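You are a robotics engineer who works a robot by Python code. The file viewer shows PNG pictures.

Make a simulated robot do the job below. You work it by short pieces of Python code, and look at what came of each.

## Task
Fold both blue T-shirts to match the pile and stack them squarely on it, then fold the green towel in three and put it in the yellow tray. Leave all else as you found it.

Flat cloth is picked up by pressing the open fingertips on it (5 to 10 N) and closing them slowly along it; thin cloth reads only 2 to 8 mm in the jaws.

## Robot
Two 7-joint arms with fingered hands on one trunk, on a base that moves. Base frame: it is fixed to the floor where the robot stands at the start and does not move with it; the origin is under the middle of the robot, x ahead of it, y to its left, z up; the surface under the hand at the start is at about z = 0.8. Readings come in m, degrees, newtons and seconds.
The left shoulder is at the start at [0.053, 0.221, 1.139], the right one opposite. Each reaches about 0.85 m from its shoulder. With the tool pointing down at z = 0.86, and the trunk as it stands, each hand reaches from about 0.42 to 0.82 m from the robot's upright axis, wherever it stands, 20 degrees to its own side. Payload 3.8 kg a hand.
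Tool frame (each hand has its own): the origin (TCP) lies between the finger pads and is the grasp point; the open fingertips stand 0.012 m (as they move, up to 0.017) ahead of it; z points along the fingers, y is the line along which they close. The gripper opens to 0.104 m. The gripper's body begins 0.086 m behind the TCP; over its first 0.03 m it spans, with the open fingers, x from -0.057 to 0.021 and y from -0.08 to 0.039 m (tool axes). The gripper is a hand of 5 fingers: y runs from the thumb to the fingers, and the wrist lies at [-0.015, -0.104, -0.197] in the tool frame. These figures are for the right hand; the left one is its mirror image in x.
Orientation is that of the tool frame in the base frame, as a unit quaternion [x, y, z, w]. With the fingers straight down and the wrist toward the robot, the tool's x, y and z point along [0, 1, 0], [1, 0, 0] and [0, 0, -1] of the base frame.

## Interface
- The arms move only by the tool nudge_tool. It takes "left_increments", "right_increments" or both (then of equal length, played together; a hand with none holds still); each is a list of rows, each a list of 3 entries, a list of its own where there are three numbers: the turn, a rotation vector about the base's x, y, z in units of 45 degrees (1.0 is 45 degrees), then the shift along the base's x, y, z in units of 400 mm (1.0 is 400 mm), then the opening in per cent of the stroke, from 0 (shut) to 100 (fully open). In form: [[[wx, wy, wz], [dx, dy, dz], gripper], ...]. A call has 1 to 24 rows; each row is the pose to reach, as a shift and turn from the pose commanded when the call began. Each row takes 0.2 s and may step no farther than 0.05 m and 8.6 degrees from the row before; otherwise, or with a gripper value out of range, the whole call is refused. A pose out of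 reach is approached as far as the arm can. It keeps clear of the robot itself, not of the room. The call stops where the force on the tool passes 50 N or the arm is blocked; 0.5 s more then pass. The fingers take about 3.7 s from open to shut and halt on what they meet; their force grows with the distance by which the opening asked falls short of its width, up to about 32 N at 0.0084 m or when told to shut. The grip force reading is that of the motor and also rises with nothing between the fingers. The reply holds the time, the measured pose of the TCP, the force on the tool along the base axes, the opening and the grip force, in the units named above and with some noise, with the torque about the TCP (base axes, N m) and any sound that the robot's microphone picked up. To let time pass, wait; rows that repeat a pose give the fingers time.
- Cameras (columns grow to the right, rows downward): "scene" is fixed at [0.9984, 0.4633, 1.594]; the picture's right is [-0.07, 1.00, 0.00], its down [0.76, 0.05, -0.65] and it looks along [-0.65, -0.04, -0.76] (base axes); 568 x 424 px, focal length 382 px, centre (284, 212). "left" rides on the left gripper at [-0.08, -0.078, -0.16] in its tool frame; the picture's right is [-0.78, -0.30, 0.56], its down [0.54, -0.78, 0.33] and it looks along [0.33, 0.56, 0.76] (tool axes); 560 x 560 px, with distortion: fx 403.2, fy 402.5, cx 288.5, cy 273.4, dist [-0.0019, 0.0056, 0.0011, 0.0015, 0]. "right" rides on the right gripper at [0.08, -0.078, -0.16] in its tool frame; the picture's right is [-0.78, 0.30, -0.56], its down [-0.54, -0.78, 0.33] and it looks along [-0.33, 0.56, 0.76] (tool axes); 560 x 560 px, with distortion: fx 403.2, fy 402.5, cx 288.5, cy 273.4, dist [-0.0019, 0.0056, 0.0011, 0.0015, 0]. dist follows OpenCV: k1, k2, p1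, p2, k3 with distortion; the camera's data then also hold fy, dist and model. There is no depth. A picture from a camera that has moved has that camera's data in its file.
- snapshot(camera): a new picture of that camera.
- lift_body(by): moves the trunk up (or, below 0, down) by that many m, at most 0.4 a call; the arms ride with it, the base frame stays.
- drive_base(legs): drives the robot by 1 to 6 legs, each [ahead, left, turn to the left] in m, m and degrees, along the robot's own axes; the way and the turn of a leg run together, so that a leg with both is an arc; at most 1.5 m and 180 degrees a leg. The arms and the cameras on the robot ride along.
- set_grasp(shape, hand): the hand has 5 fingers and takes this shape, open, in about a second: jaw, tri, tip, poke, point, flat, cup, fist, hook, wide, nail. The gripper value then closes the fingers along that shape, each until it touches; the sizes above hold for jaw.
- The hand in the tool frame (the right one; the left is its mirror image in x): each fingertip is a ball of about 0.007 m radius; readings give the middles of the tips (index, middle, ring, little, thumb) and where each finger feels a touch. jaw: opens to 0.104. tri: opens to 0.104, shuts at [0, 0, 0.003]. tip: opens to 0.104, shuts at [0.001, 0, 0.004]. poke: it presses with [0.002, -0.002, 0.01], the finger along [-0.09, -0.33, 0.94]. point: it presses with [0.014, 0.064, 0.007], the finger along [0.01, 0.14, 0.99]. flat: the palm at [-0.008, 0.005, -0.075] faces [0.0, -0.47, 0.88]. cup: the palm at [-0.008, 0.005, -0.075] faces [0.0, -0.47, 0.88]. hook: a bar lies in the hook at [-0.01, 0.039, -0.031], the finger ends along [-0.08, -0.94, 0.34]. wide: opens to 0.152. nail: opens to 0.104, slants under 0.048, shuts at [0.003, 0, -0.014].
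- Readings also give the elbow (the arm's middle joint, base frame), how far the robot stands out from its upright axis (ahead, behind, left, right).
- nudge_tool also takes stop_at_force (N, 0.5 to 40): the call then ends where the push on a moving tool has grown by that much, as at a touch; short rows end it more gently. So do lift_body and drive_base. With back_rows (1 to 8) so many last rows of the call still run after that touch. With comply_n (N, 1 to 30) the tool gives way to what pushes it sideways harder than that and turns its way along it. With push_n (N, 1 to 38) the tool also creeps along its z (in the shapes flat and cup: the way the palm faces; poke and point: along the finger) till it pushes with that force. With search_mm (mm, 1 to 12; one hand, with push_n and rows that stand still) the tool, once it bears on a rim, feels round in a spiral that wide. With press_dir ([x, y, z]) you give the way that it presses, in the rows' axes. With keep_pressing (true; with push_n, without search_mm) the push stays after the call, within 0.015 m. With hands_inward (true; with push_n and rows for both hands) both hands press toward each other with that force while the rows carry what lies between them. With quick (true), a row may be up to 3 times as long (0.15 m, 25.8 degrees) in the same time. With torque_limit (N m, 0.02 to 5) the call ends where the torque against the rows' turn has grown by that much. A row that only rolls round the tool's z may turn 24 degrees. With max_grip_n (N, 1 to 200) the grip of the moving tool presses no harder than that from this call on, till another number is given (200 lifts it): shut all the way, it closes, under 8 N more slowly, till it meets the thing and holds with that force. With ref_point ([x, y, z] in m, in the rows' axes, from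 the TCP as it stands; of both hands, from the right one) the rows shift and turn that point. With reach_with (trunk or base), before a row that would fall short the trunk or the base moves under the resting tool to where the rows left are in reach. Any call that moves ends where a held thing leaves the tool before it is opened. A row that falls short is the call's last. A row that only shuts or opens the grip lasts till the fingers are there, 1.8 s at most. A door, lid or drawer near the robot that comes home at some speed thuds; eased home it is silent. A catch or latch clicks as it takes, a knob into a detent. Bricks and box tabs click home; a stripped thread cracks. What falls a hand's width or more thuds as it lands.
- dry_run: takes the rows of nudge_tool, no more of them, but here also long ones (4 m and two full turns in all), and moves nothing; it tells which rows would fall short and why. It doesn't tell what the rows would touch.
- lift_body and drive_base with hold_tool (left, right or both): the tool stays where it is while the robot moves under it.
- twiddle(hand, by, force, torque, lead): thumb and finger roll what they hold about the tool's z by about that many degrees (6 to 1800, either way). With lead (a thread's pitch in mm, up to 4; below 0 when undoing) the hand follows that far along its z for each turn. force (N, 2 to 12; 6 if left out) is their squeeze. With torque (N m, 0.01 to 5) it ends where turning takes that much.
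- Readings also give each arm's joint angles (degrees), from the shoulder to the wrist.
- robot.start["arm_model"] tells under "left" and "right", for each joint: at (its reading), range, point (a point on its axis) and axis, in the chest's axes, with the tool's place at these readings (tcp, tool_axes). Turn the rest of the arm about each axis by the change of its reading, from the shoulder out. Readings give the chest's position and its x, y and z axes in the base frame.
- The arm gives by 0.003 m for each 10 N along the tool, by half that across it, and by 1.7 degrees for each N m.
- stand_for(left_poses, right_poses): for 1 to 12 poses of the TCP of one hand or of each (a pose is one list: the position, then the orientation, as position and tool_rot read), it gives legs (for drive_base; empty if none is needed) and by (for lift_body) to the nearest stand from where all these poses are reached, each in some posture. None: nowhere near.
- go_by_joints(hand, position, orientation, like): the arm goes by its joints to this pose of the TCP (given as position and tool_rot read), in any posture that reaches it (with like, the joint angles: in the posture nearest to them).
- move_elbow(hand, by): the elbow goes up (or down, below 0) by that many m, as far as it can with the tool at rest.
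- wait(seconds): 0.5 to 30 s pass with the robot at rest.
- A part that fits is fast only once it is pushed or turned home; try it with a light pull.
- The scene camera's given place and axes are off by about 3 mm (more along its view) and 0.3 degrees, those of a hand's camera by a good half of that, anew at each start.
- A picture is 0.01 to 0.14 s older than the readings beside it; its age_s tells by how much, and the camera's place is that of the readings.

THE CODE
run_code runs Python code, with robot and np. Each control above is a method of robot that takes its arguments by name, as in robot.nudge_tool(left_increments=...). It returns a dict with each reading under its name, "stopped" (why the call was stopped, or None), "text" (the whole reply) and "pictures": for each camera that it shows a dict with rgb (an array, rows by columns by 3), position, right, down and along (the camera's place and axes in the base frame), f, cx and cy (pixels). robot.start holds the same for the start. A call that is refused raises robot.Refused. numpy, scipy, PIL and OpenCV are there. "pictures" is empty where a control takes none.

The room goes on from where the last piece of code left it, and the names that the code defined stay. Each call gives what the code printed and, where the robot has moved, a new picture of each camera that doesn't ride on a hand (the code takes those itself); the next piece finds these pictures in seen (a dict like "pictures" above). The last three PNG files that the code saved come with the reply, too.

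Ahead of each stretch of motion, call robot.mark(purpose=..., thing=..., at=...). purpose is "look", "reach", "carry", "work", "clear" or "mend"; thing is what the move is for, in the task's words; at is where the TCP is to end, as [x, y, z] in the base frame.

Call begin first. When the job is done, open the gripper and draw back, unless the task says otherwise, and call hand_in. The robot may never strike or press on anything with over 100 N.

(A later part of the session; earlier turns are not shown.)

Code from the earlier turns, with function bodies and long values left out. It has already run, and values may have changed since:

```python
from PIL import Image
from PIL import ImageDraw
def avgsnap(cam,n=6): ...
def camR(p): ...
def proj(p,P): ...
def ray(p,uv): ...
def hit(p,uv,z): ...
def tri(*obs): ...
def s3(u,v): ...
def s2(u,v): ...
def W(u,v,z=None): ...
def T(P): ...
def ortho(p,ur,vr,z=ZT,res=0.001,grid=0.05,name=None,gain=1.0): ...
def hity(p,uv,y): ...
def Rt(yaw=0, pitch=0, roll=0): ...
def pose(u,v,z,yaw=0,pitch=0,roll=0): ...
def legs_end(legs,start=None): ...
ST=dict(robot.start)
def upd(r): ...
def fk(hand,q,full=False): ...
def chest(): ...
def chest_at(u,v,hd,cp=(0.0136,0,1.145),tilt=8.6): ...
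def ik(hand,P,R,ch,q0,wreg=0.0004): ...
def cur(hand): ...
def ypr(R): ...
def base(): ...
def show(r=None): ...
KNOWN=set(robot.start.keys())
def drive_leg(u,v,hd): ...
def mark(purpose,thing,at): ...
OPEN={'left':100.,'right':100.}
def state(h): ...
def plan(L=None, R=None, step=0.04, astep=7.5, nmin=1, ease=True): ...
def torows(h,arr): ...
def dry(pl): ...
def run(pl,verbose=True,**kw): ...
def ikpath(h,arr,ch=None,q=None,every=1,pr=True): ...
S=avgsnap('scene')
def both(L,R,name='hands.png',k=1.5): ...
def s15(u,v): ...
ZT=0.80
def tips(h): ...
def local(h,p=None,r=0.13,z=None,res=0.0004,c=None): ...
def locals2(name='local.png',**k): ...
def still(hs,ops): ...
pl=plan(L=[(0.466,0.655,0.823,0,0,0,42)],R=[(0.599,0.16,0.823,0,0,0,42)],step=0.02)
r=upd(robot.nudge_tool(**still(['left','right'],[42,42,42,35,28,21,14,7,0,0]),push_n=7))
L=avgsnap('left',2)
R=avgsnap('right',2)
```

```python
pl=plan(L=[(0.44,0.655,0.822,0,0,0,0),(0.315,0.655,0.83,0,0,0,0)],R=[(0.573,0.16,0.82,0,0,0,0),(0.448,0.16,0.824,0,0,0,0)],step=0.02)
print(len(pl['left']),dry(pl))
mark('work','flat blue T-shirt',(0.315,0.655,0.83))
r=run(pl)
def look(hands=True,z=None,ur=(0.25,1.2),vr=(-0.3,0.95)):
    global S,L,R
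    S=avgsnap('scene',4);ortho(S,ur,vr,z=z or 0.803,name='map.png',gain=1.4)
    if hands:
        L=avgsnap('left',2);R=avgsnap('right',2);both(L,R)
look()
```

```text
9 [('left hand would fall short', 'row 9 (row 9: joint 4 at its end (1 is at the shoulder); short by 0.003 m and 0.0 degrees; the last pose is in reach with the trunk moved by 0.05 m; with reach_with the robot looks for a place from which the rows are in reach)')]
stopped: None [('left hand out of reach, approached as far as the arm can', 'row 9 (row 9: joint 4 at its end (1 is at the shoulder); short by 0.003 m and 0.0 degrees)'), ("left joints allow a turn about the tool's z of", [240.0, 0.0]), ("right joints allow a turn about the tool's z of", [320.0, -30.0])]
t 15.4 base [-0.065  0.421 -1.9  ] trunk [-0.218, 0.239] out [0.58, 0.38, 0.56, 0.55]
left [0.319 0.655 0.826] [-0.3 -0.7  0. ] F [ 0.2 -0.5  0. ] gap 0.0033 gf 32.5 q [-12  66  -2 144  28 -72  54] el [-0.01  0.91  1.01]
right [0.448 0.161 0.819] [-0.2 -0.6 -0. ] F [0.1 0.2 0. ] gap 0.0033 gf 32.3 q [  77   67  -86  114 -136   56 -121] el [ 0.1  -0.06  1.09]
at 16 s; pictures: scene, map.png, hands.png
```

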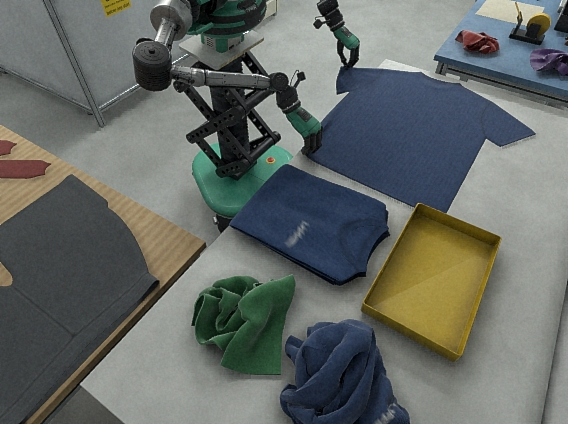

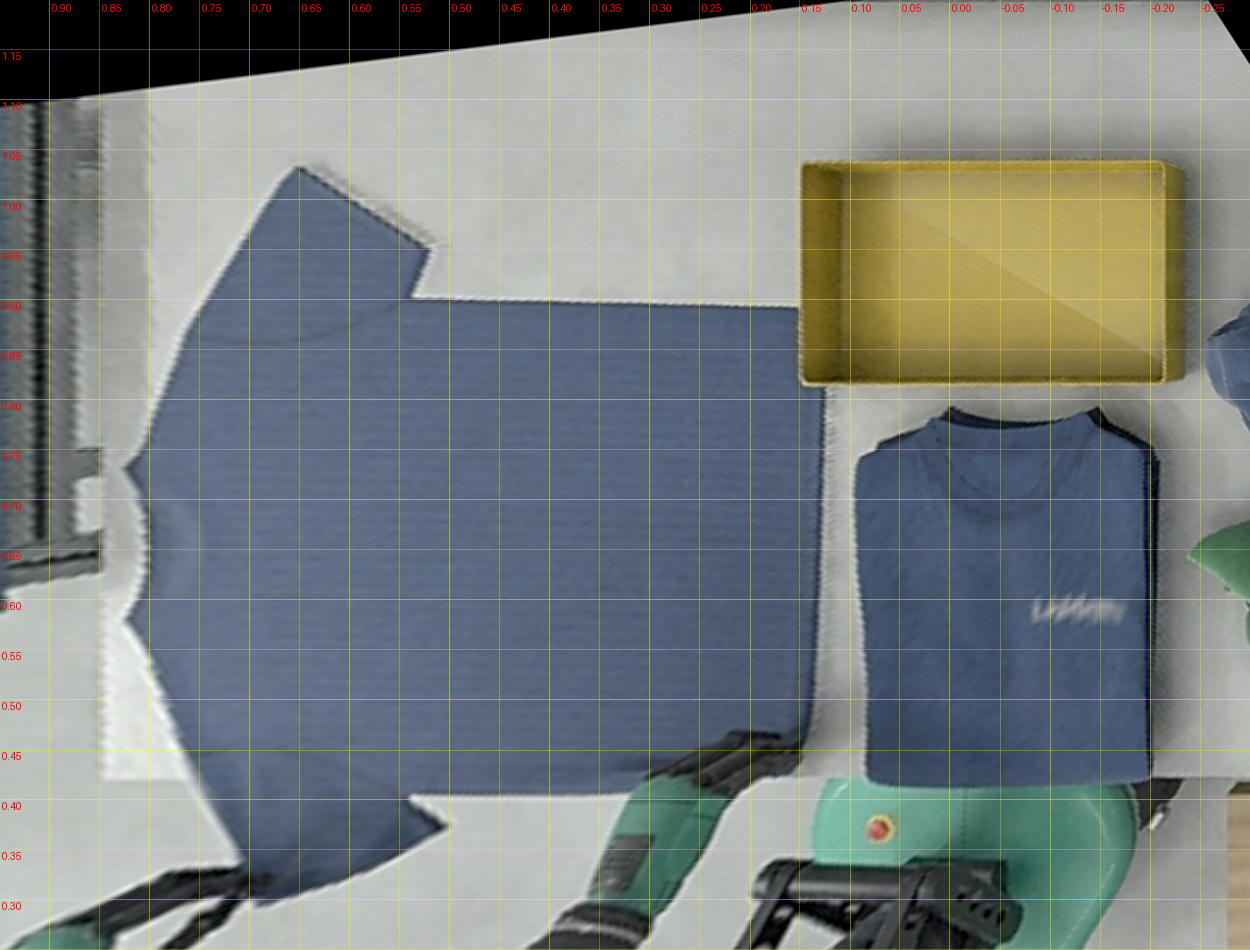

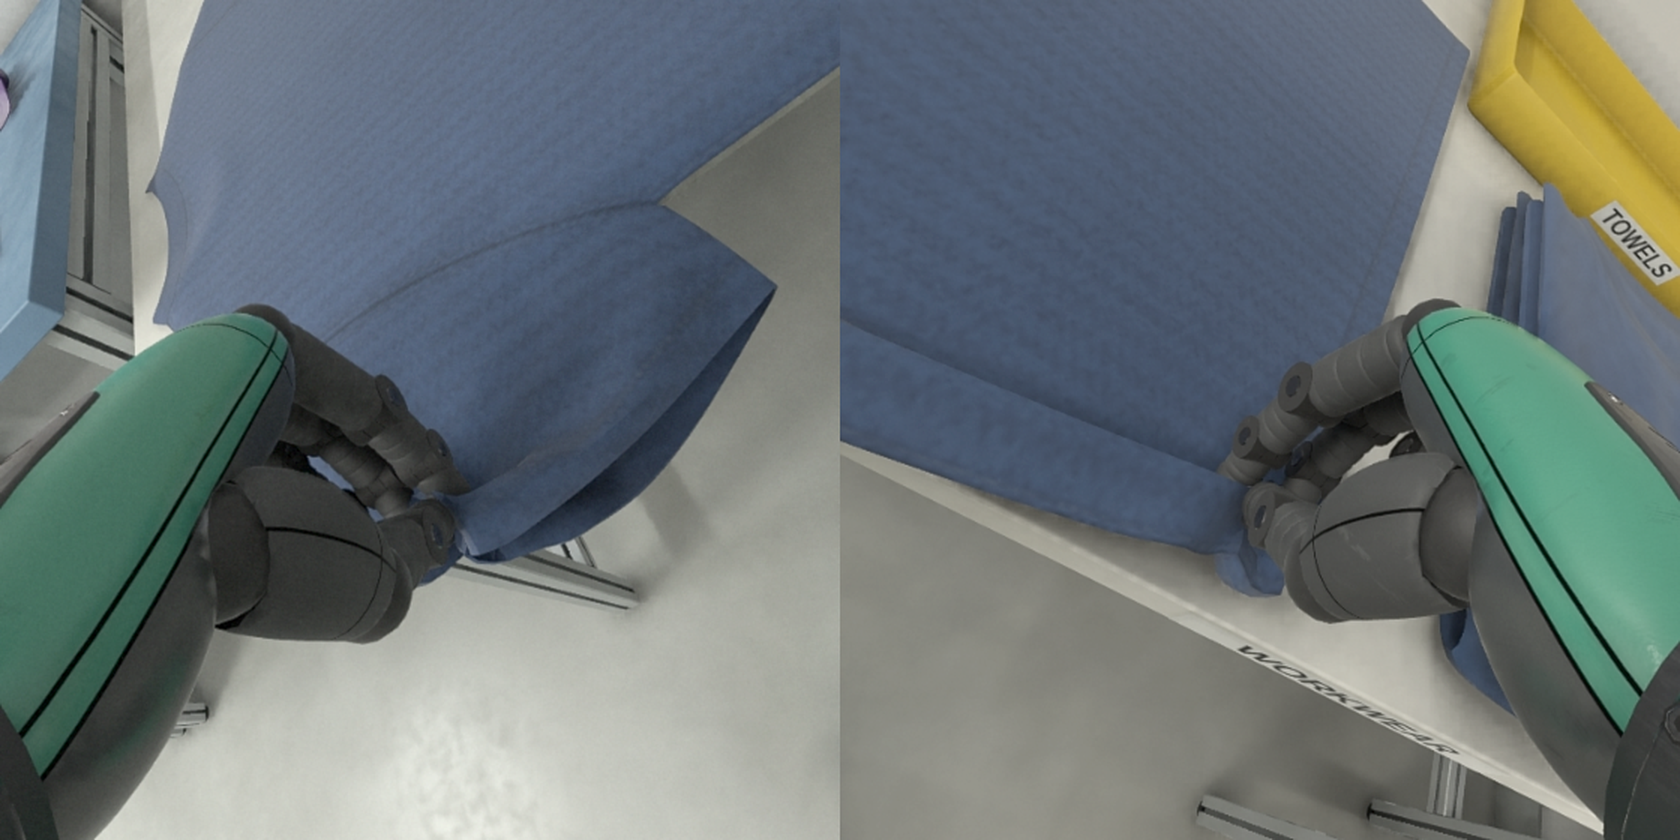

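```python
pl=plan(L=[(0.375,0.655,0.895,0,0,0,0),(0.505,0.655,0.945,0,0,0,0),(0.615,0.655,0.895,0,-3,0,0),(0.658,0.655,0.83,0,-5,0,0)],
        R=[(0.462,0.16,0.843,0,-5,0,0),(0.495,0.16,0.856,0,-14,0,0),(0.523,0.16,0.845,0,-22,0,0),(0.533,0.16,0.828,0,-25,0,0)],step=0.028)
print(len(pl['left']),dry(pl))
mark('work','flat blue T-shirt',(0.658,0.655,0.83))
r=run(pl);look()
```

```text
17 [('every row is in reach', '')]
stopped: None [("left joints allow a turn about the tool's z of", [30.0, -50.0]), ("right joints allow a turn about the tool's z of", [80.0, -10.0])]
t 19.9 base [-0.065  0.421 -1.9  ] trunk [-0.218, 0.239] out [0.77, 0.38, 0.39, 0.45]
left [0.657 0.655 0.83 ] [ 0.3 -4.7 -0.1] F [-0.6 -0.4 -0.1] gap 0.0033 gf 31.9 q [ 66  22 -36  51  34 -66  15] el [0.24 0.73 1.01]
right [0.533 0.16  0.827] [  0.2 -24.8  -0.1] F [ 0.  -0.1 -0.1] gap 0.0033 gf 31.5 q [  85   38  -83   66 -105   74 -154] el [0.21 0.03 1.09]
at 20 s; pictures: scene, map.png, hands.png
```

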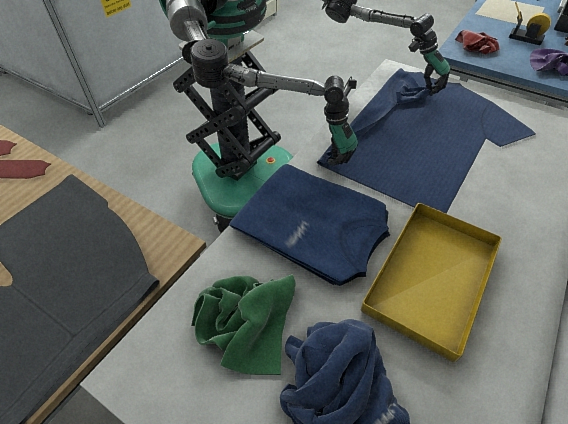

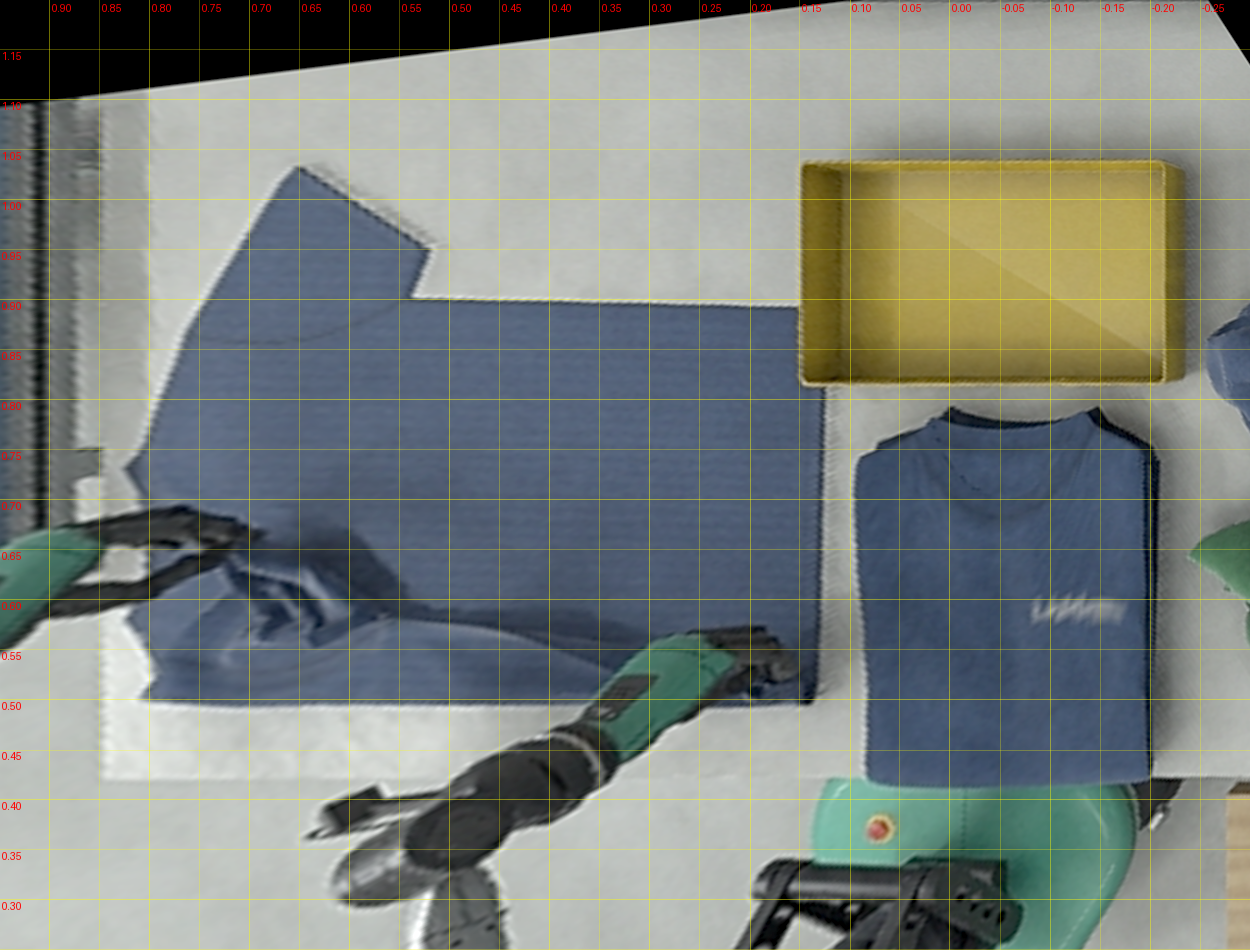

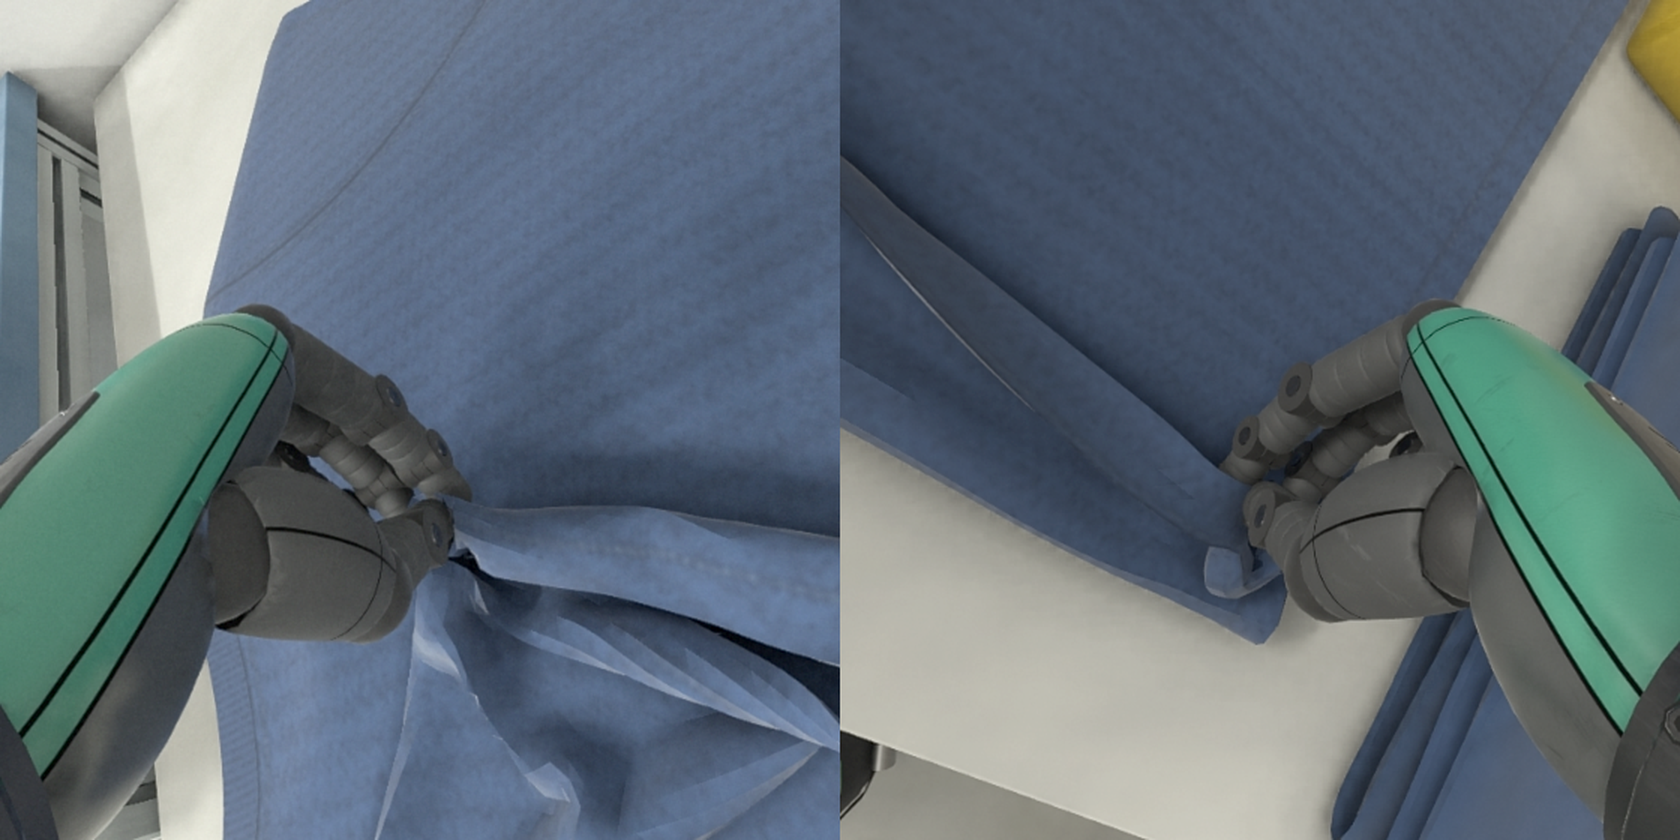

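```python
def zoom(p,box,k=6,name='zoom.png',g=1.6):
    im=(255*(p['rgb']/255.)**(1/g)).astype(np.uint8);I=Image.fromarray(im).crop(box);I=I.resize((I.width*k,I.height*k),Image.LANCZOS)
    d=ImageDraw.Draw(I)
    for x in range((box[0]//20+1)*20,box[2],20): d.text(((x-box[0]+.5)*k,0),'|%d'%x,fill=(255,0,0))
    for y in range((box[1]//20+1)*20,box[3],20): d.text((0,(y-box[1]+.5)*k-5),'-%d'%y,fill=(255,0,0))
    I.save(name);return I
S=avgsnap('scene',10);zoom(S,(300,40,540,220))
ortho(R,(0.4,0.8),(0.05,0.8),z=0.808,res=0.0007,name='mapR.png',gain=1.3)
ortho(L,(0.4,0.9),(0.35,0.9),z=0.808,res=0.0007,name='mapL.png',gain=1.3)
```

```text
at 20 s; pictures: zoom.png, mapR.png, mapL.png
```

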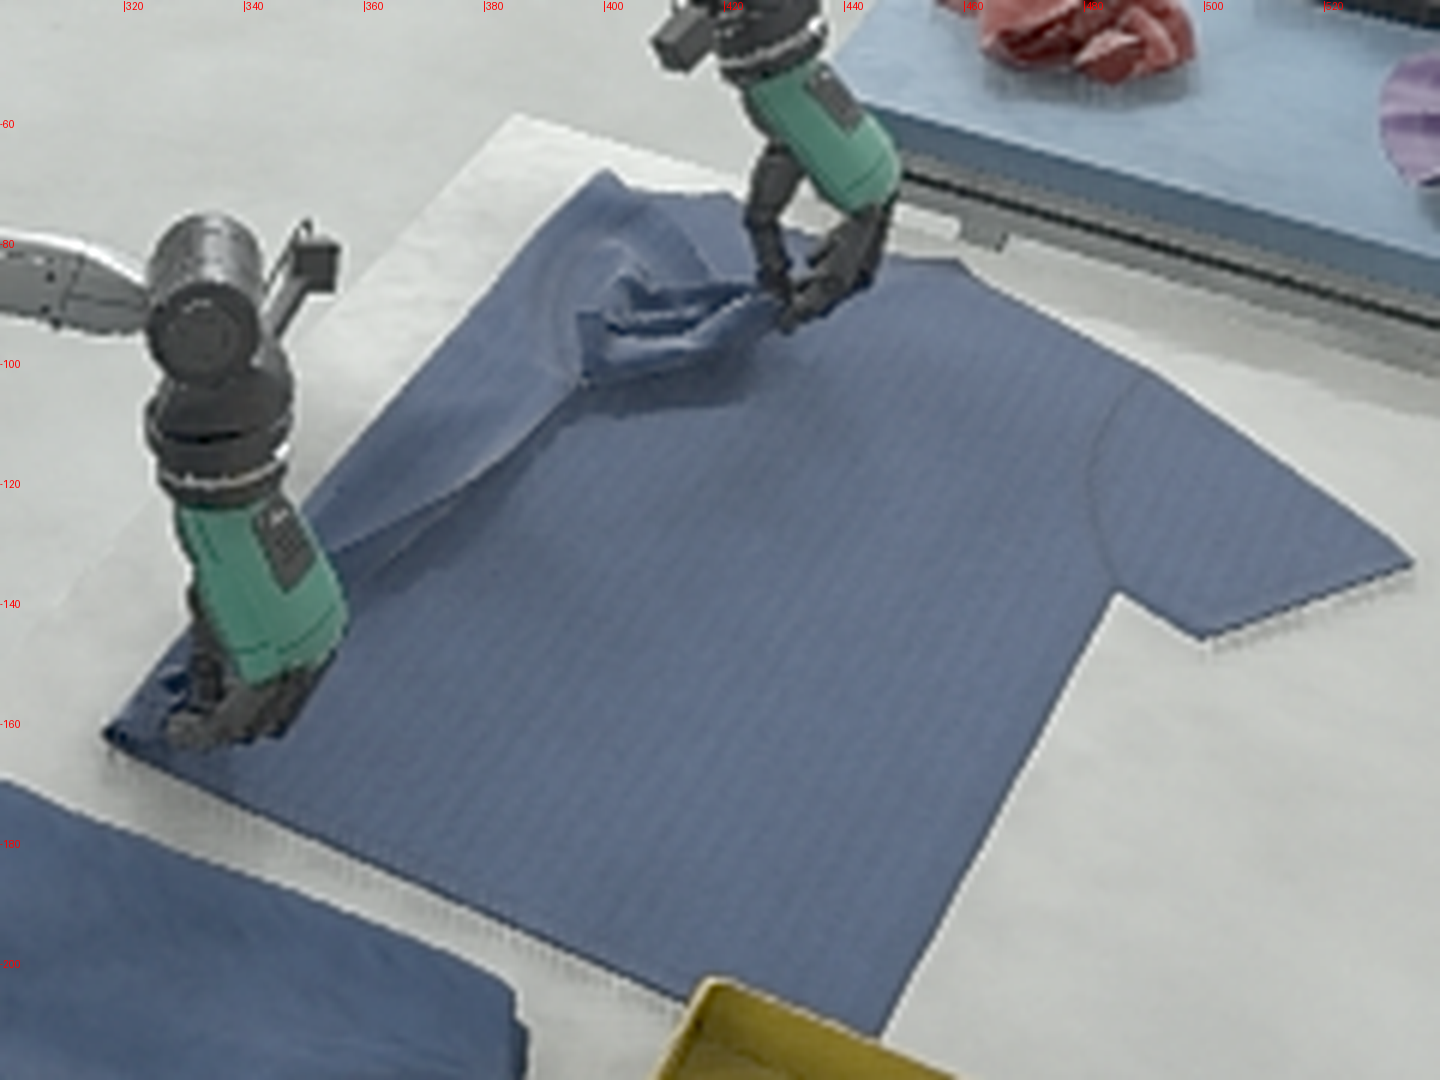

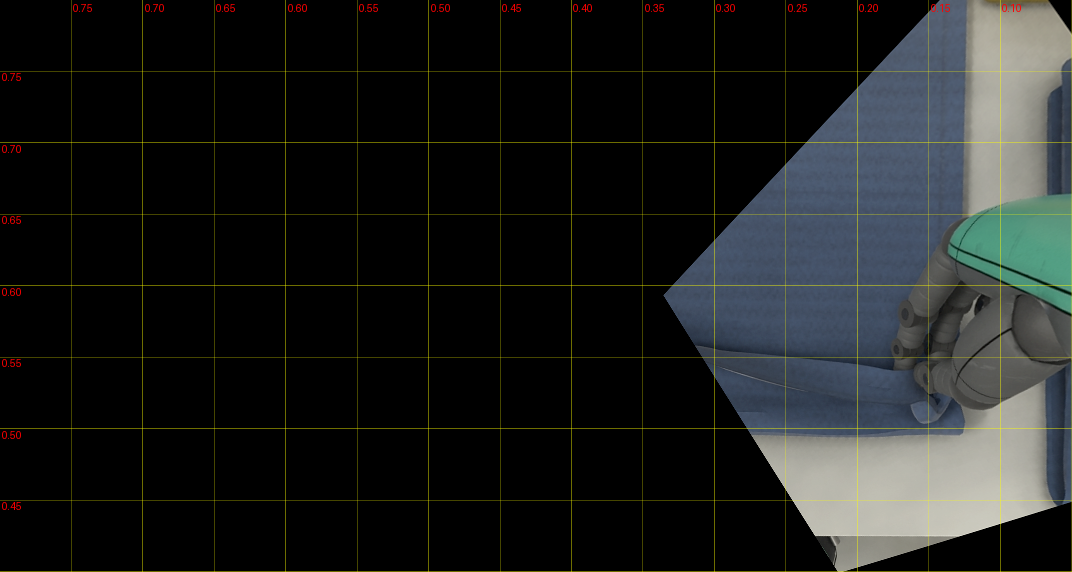

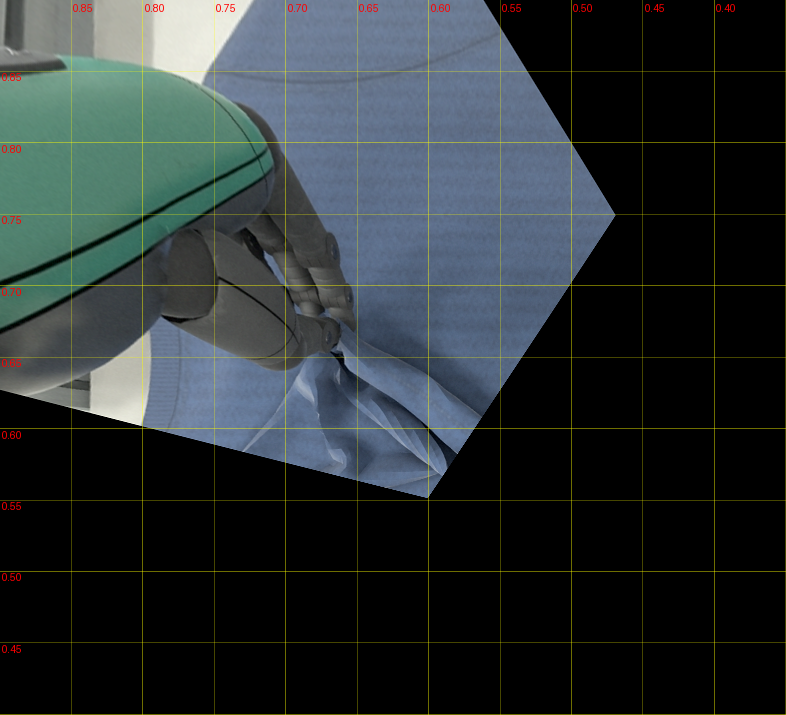

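```python
def arr(*rows): return np.array(rows,float)
pl={'left':arr((0.668,0.655,0.829,0,-2,0,0),(0.678,0.655,0.828,0,1,0,0),(0.683,0.655,0.828,0,3,0,9),(0.688,0.655,0.828,0,5,0,18),(0.693,0.655,0.828,0,7,0,27),(0.698,0.655,0.829,0,8,0,36),(0.703,0.655,0.83,0,9,0,36)),
    'right':arr((0.537,0.16,0.828,0,-25,0,0),(0.541,0.16,0.828,0,-24,0,0),(0.546,0.16,0.828,0,-20,0,9),(0.551,0.16,0.828,0,-15,0,18),(0.556,0.16,0.828,0,-10,0,27),(0.561,0.16,0.828,0,-5,0,36),(0.566,0.16,0.828,0,0,0,36))}
print(dry(pl))
mark('clear','flat blue T-shirt',(0.703,0.655,0.83))
r=run(pl);look();zoom(S,(300,40,540,220),k=5)
```

```text
[('every row is in reach', '')]
stopped: None [("left joints allow a turn about the tool's z of", [30.0, -50.0]), ("right joints allow a turn about the tool's z of", [100.0, -20.0])]
t 22.6 base [-0.065  0.421 -1.9  ] trunk [-0.218, 0.239] out [0.82, 0.38, 0.38, 0.49]
left [0.703 0.656 0.829] [-0.2  8.9  0. ] F [-0.3 -0.4  0. ] gap 0.0374 gf 0.0 q [ 65  21 -36  48  29 -50  16] el [0.24 0.72 1.01]
right [0.566 0.159 0.828] [-0.2  0.1  0. ] F [-0.1 -0.   0. ] gap 0.0354 gf 0.1 q [  81   49  -84   85 -126   52 -136] el [ 0.17 -0.01  1.08]
at 23 s; pictures: scene, map.png, hands.png, zoom.png
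```

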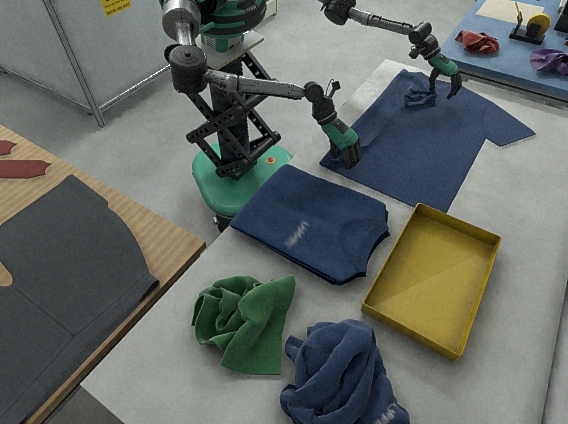

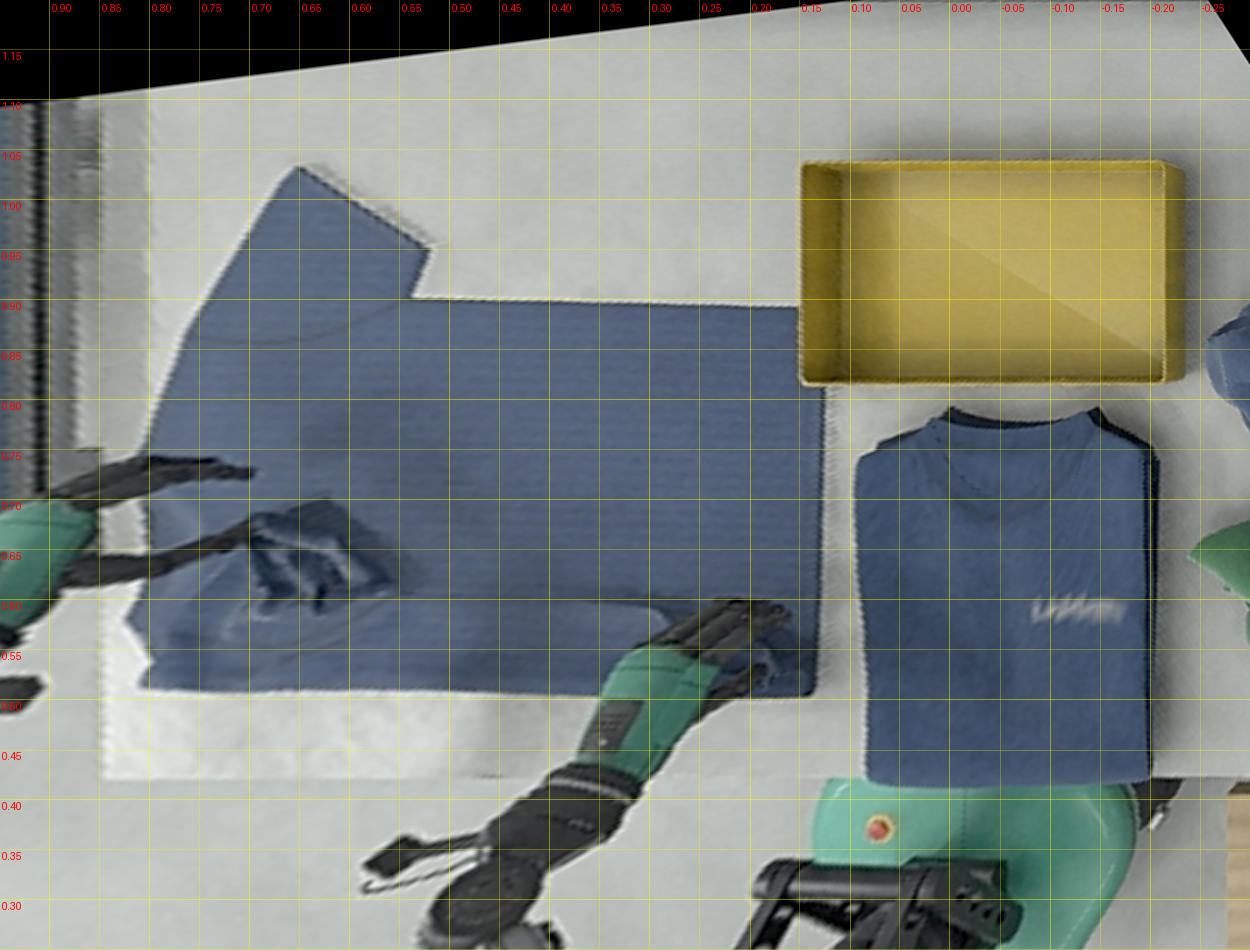

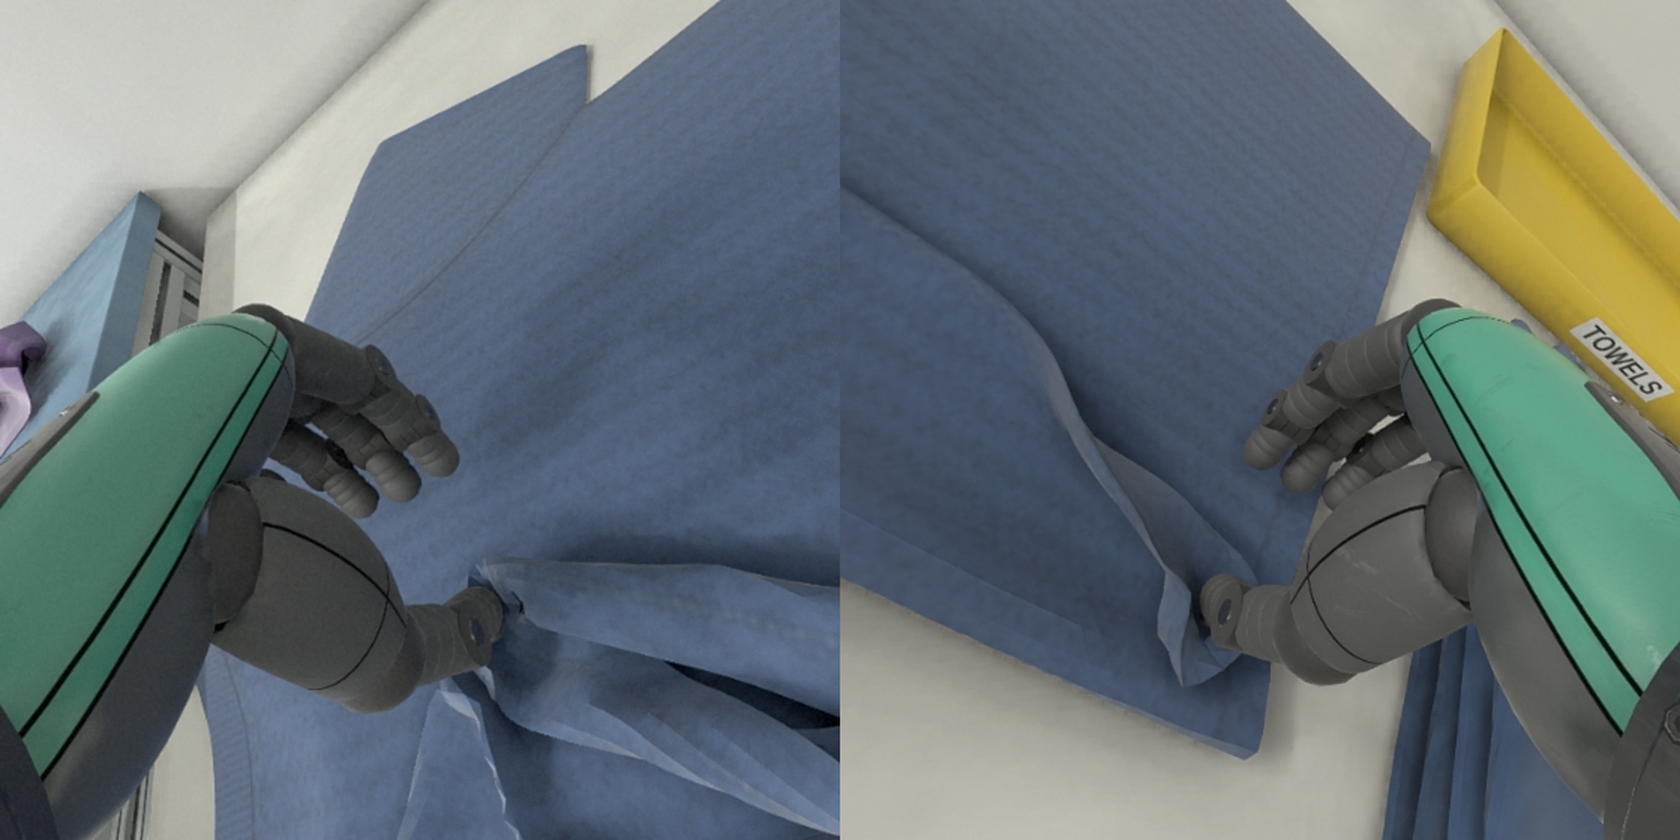

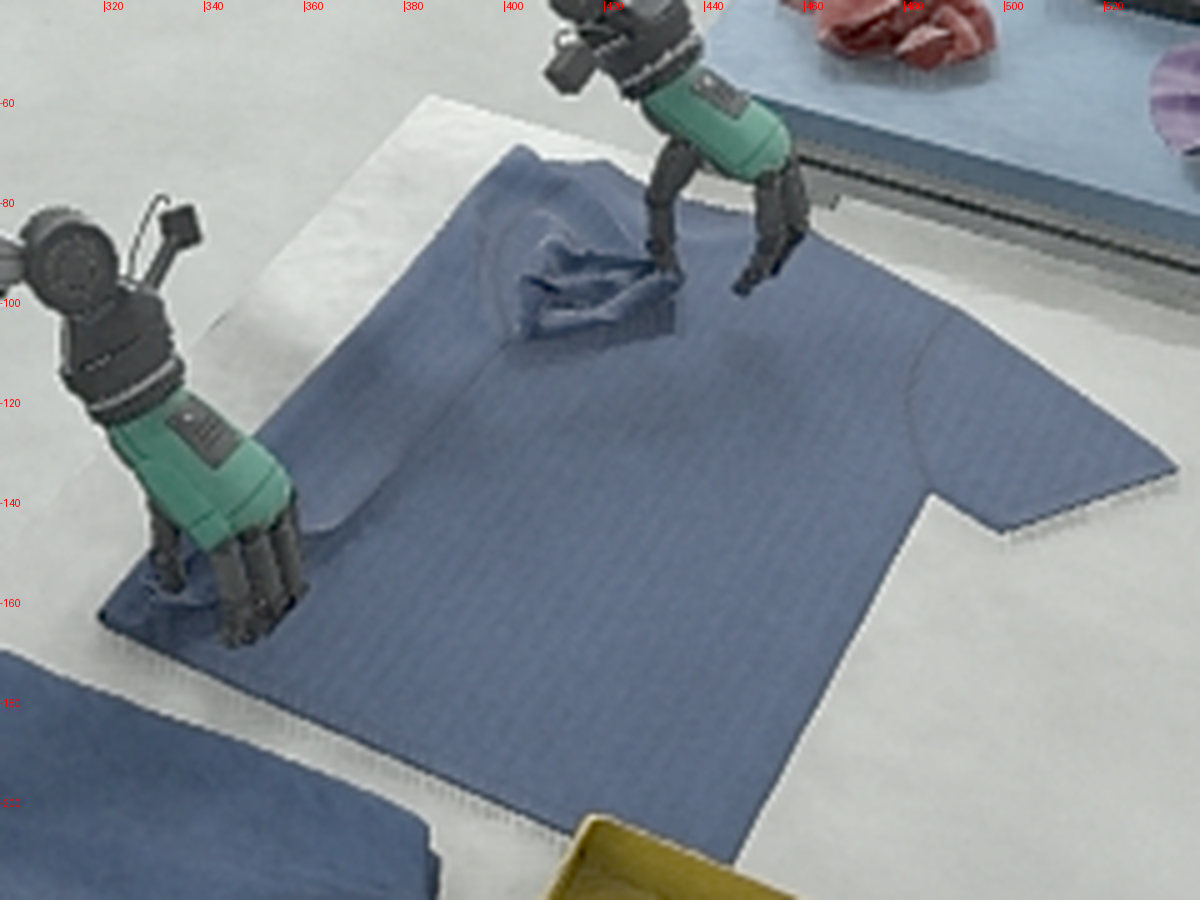

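```python
pl=plan(L=[(0.74,0.655,0.832,0,16,0,40),(0.775,0.655,0.838,0,22,0,42),(0.79,0.655,0.87,0,25,0,42)],R=[(0.605,0.16,0.826,0,0,0,40),(0.645,0.16,0.828,0,0,0,42),(0.665,0.16,0.87,0,0,0,42)],step=0.016)
print(len(pl['left']),dry(pl))
mark('work','flat blue T-shirt',(0.79,0.655,0.87))
r=run(pl);look();zoom(S,(300,40,540,220),k=5)
```

```text
9 [('left hand would fall short', 'row 5, 6, 7, 8, 9 (row 5: the arm is stretched; short by 0.005 m and 1.0 degrees; the last pose is in reach with the trunk moved by -0.1 m; with reach_with the robot looks for a place from which the rows are in reach)')]
stopped: None [('left hand out of reach, approached as far as the arm can', 'row 5 (row 5: the arm is stretched; short by 0.005 m and 1.0 degrees)'), ("left joints allow a turn about the tool's z of", [0.0, 0.0]), ("right joints allow a turn about the tool's z of", [70.0, -10.0])]
t 24.2 base [-0.065  0.421 -1.9  ] trunk [-0.218, 0.239] out [0.87, 0.38, 0.33, 0.43]
left [0.763 0.655 0.835] [ 0.1 20.4 -0.1] F [-0.3  0.1  0. ] gap 0.0433 gf 0.0 q [ 80   7 -35   9  37 -21  -1] el [0.28 0.65 1.07]
right [0.637 0.16  0.828] [-0.1 -0.1  0.1] F [-0.1 -0.   0. ] gap 0.0409 gf 0.1 q [  83   35  -82   59 -118   49 -150] el [0.22 0.05 1.07]
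at 24 s; pictures: scene, map.png, hands.png, zoom.png
```

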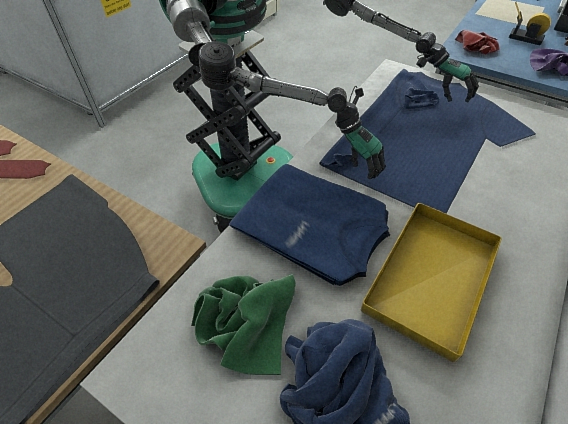

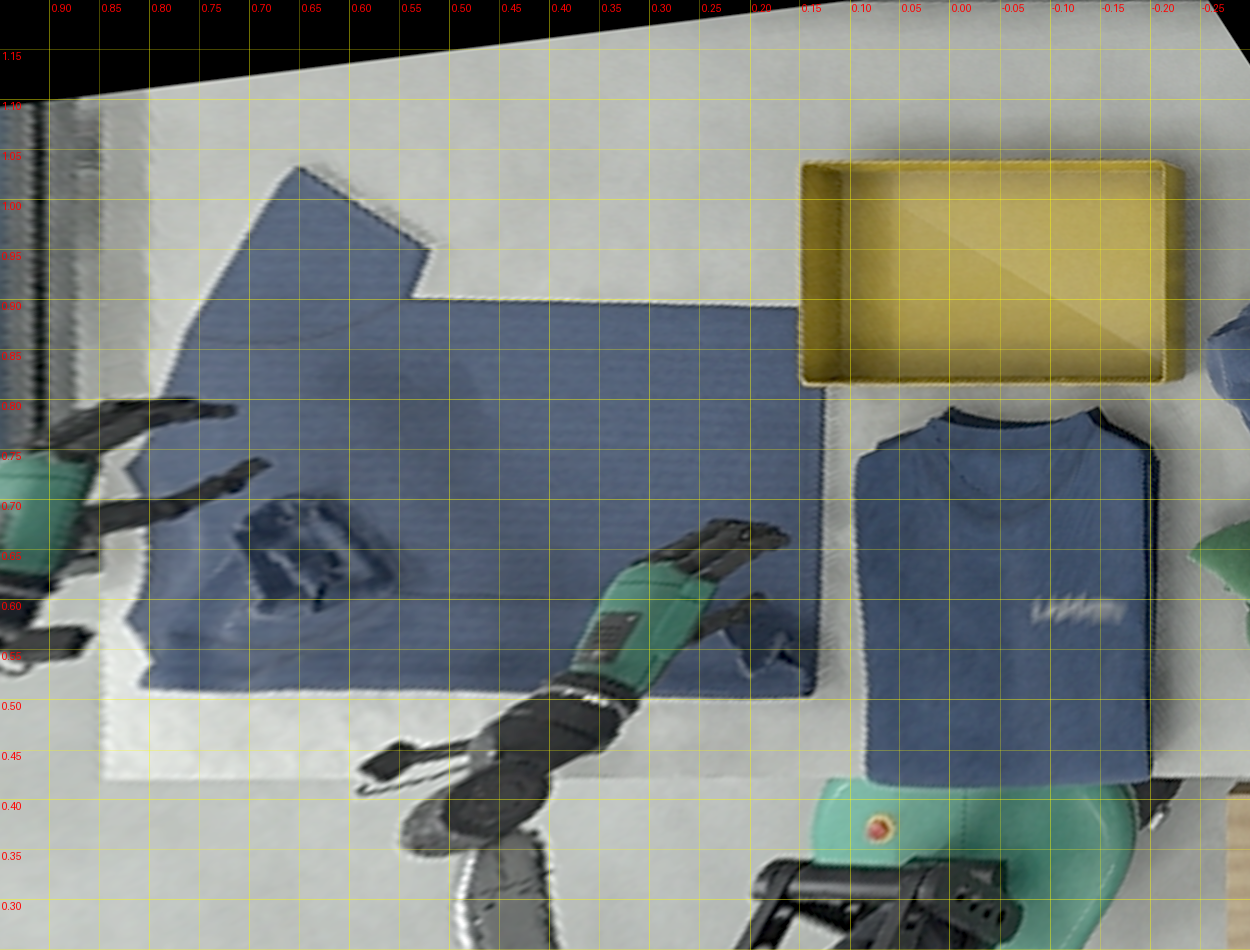

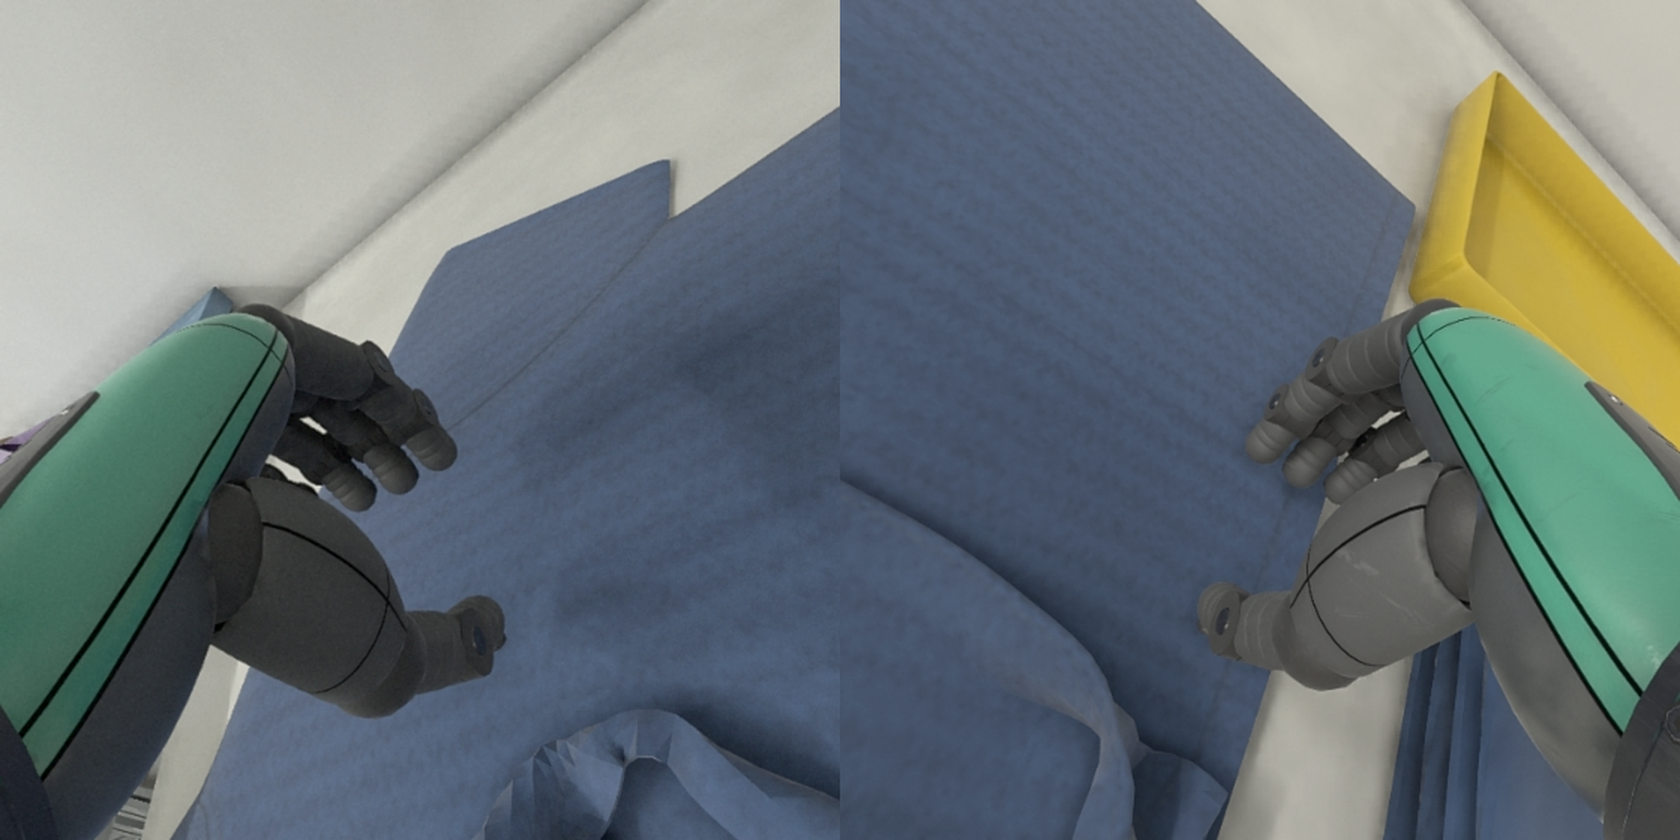

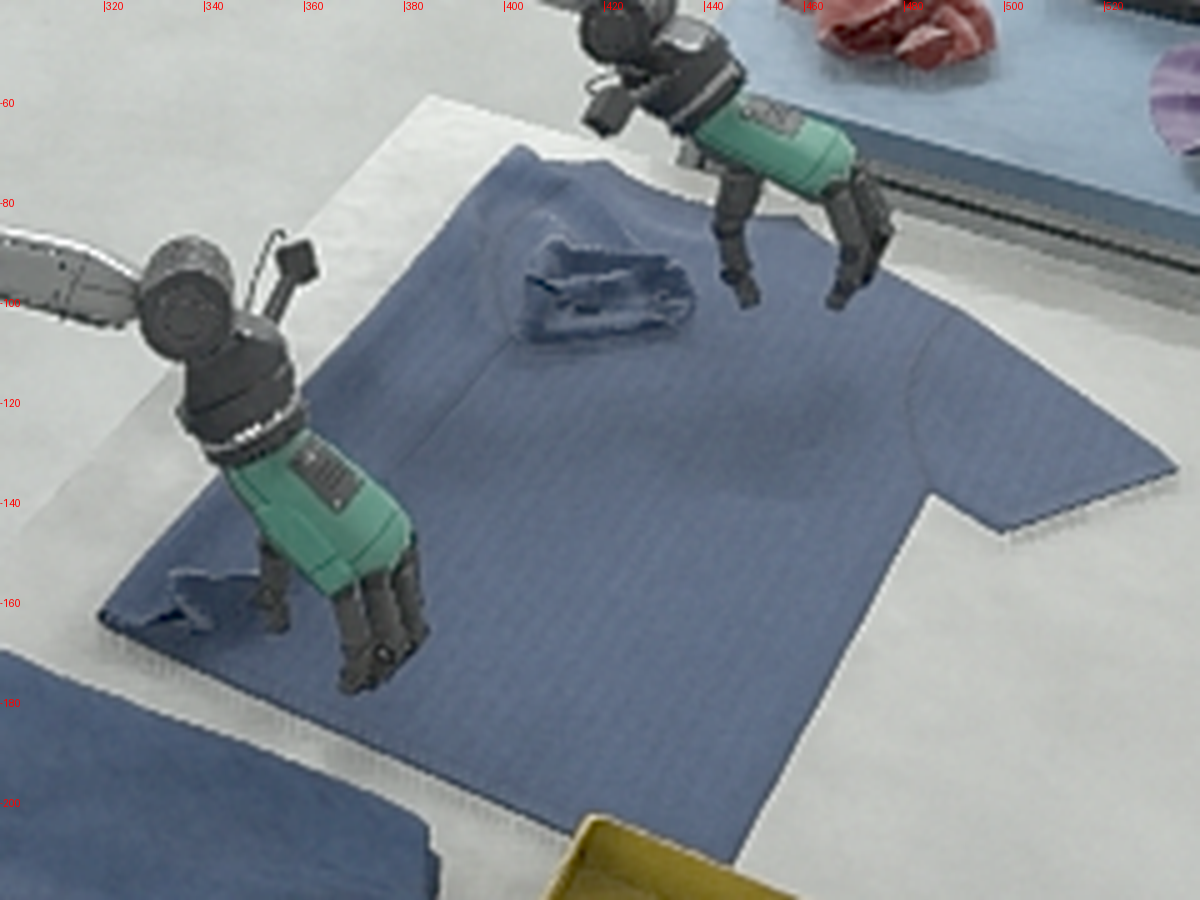

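```python
def go(L=None,R=None,purpose=None,thing=None,force=False,step=0.04,astep=7.5,nmin=1,**kw):
    pl=plan(L=L,R=R,step=step,astep=astep,nmin=nmin);d=dry(pl)
    if 'every row' not in str(d):
        print('DRY:',d)
        if not force: raise RuntimeError('short')
    if purpose: mark(purpose,thing,(L or R)[-1])
    return run(pl,**kw)
KNOWN|={"left joints allow a turn about the tool's z of","right joints allow a turn about the tool's z of"}
SH='flat blue T-shirt'
go(L=[(0.72,0.655,0.88,0,12,0,42),(0.60,0.645,0.885,0,0,0,42)],R=[(0.61,0.16,0.865,0,0,0,30),(0.525,0.165,0.865,0,0,0,20)],purpose='mend',thing=SH,step=0.03)
L=avgsnap('left',3);R=avgsnap('right',3);both(L,R);locals2(z=0.815)
```

```text
stopped: None []
t 27.1 base [-0.065  0.421 -1.9  ] trunk [-0.218, 0.239] out [0.72, 0.38, 0.46, 0.52]
left [0.601 0.643 0.886] [ 0.2 -0.1  0.2] F [ 0.   0.  -0.2] gap 0.0436 gf 0.0 q [ 59  35 -38  83  36 -76  28] el [0.21 0.79 1.  ]
right [0.526 0.165 0.865] [-0.1 -0.1  0.1] F [ 0.2  0.  -0.2] gap 0.0209 gf 0.0 q [  84   57  -84   98 -125   58 -132] el [ 0.15 -0.03  1.1 ]
at 27 s; pictures: scene, hands.png, local.png
```

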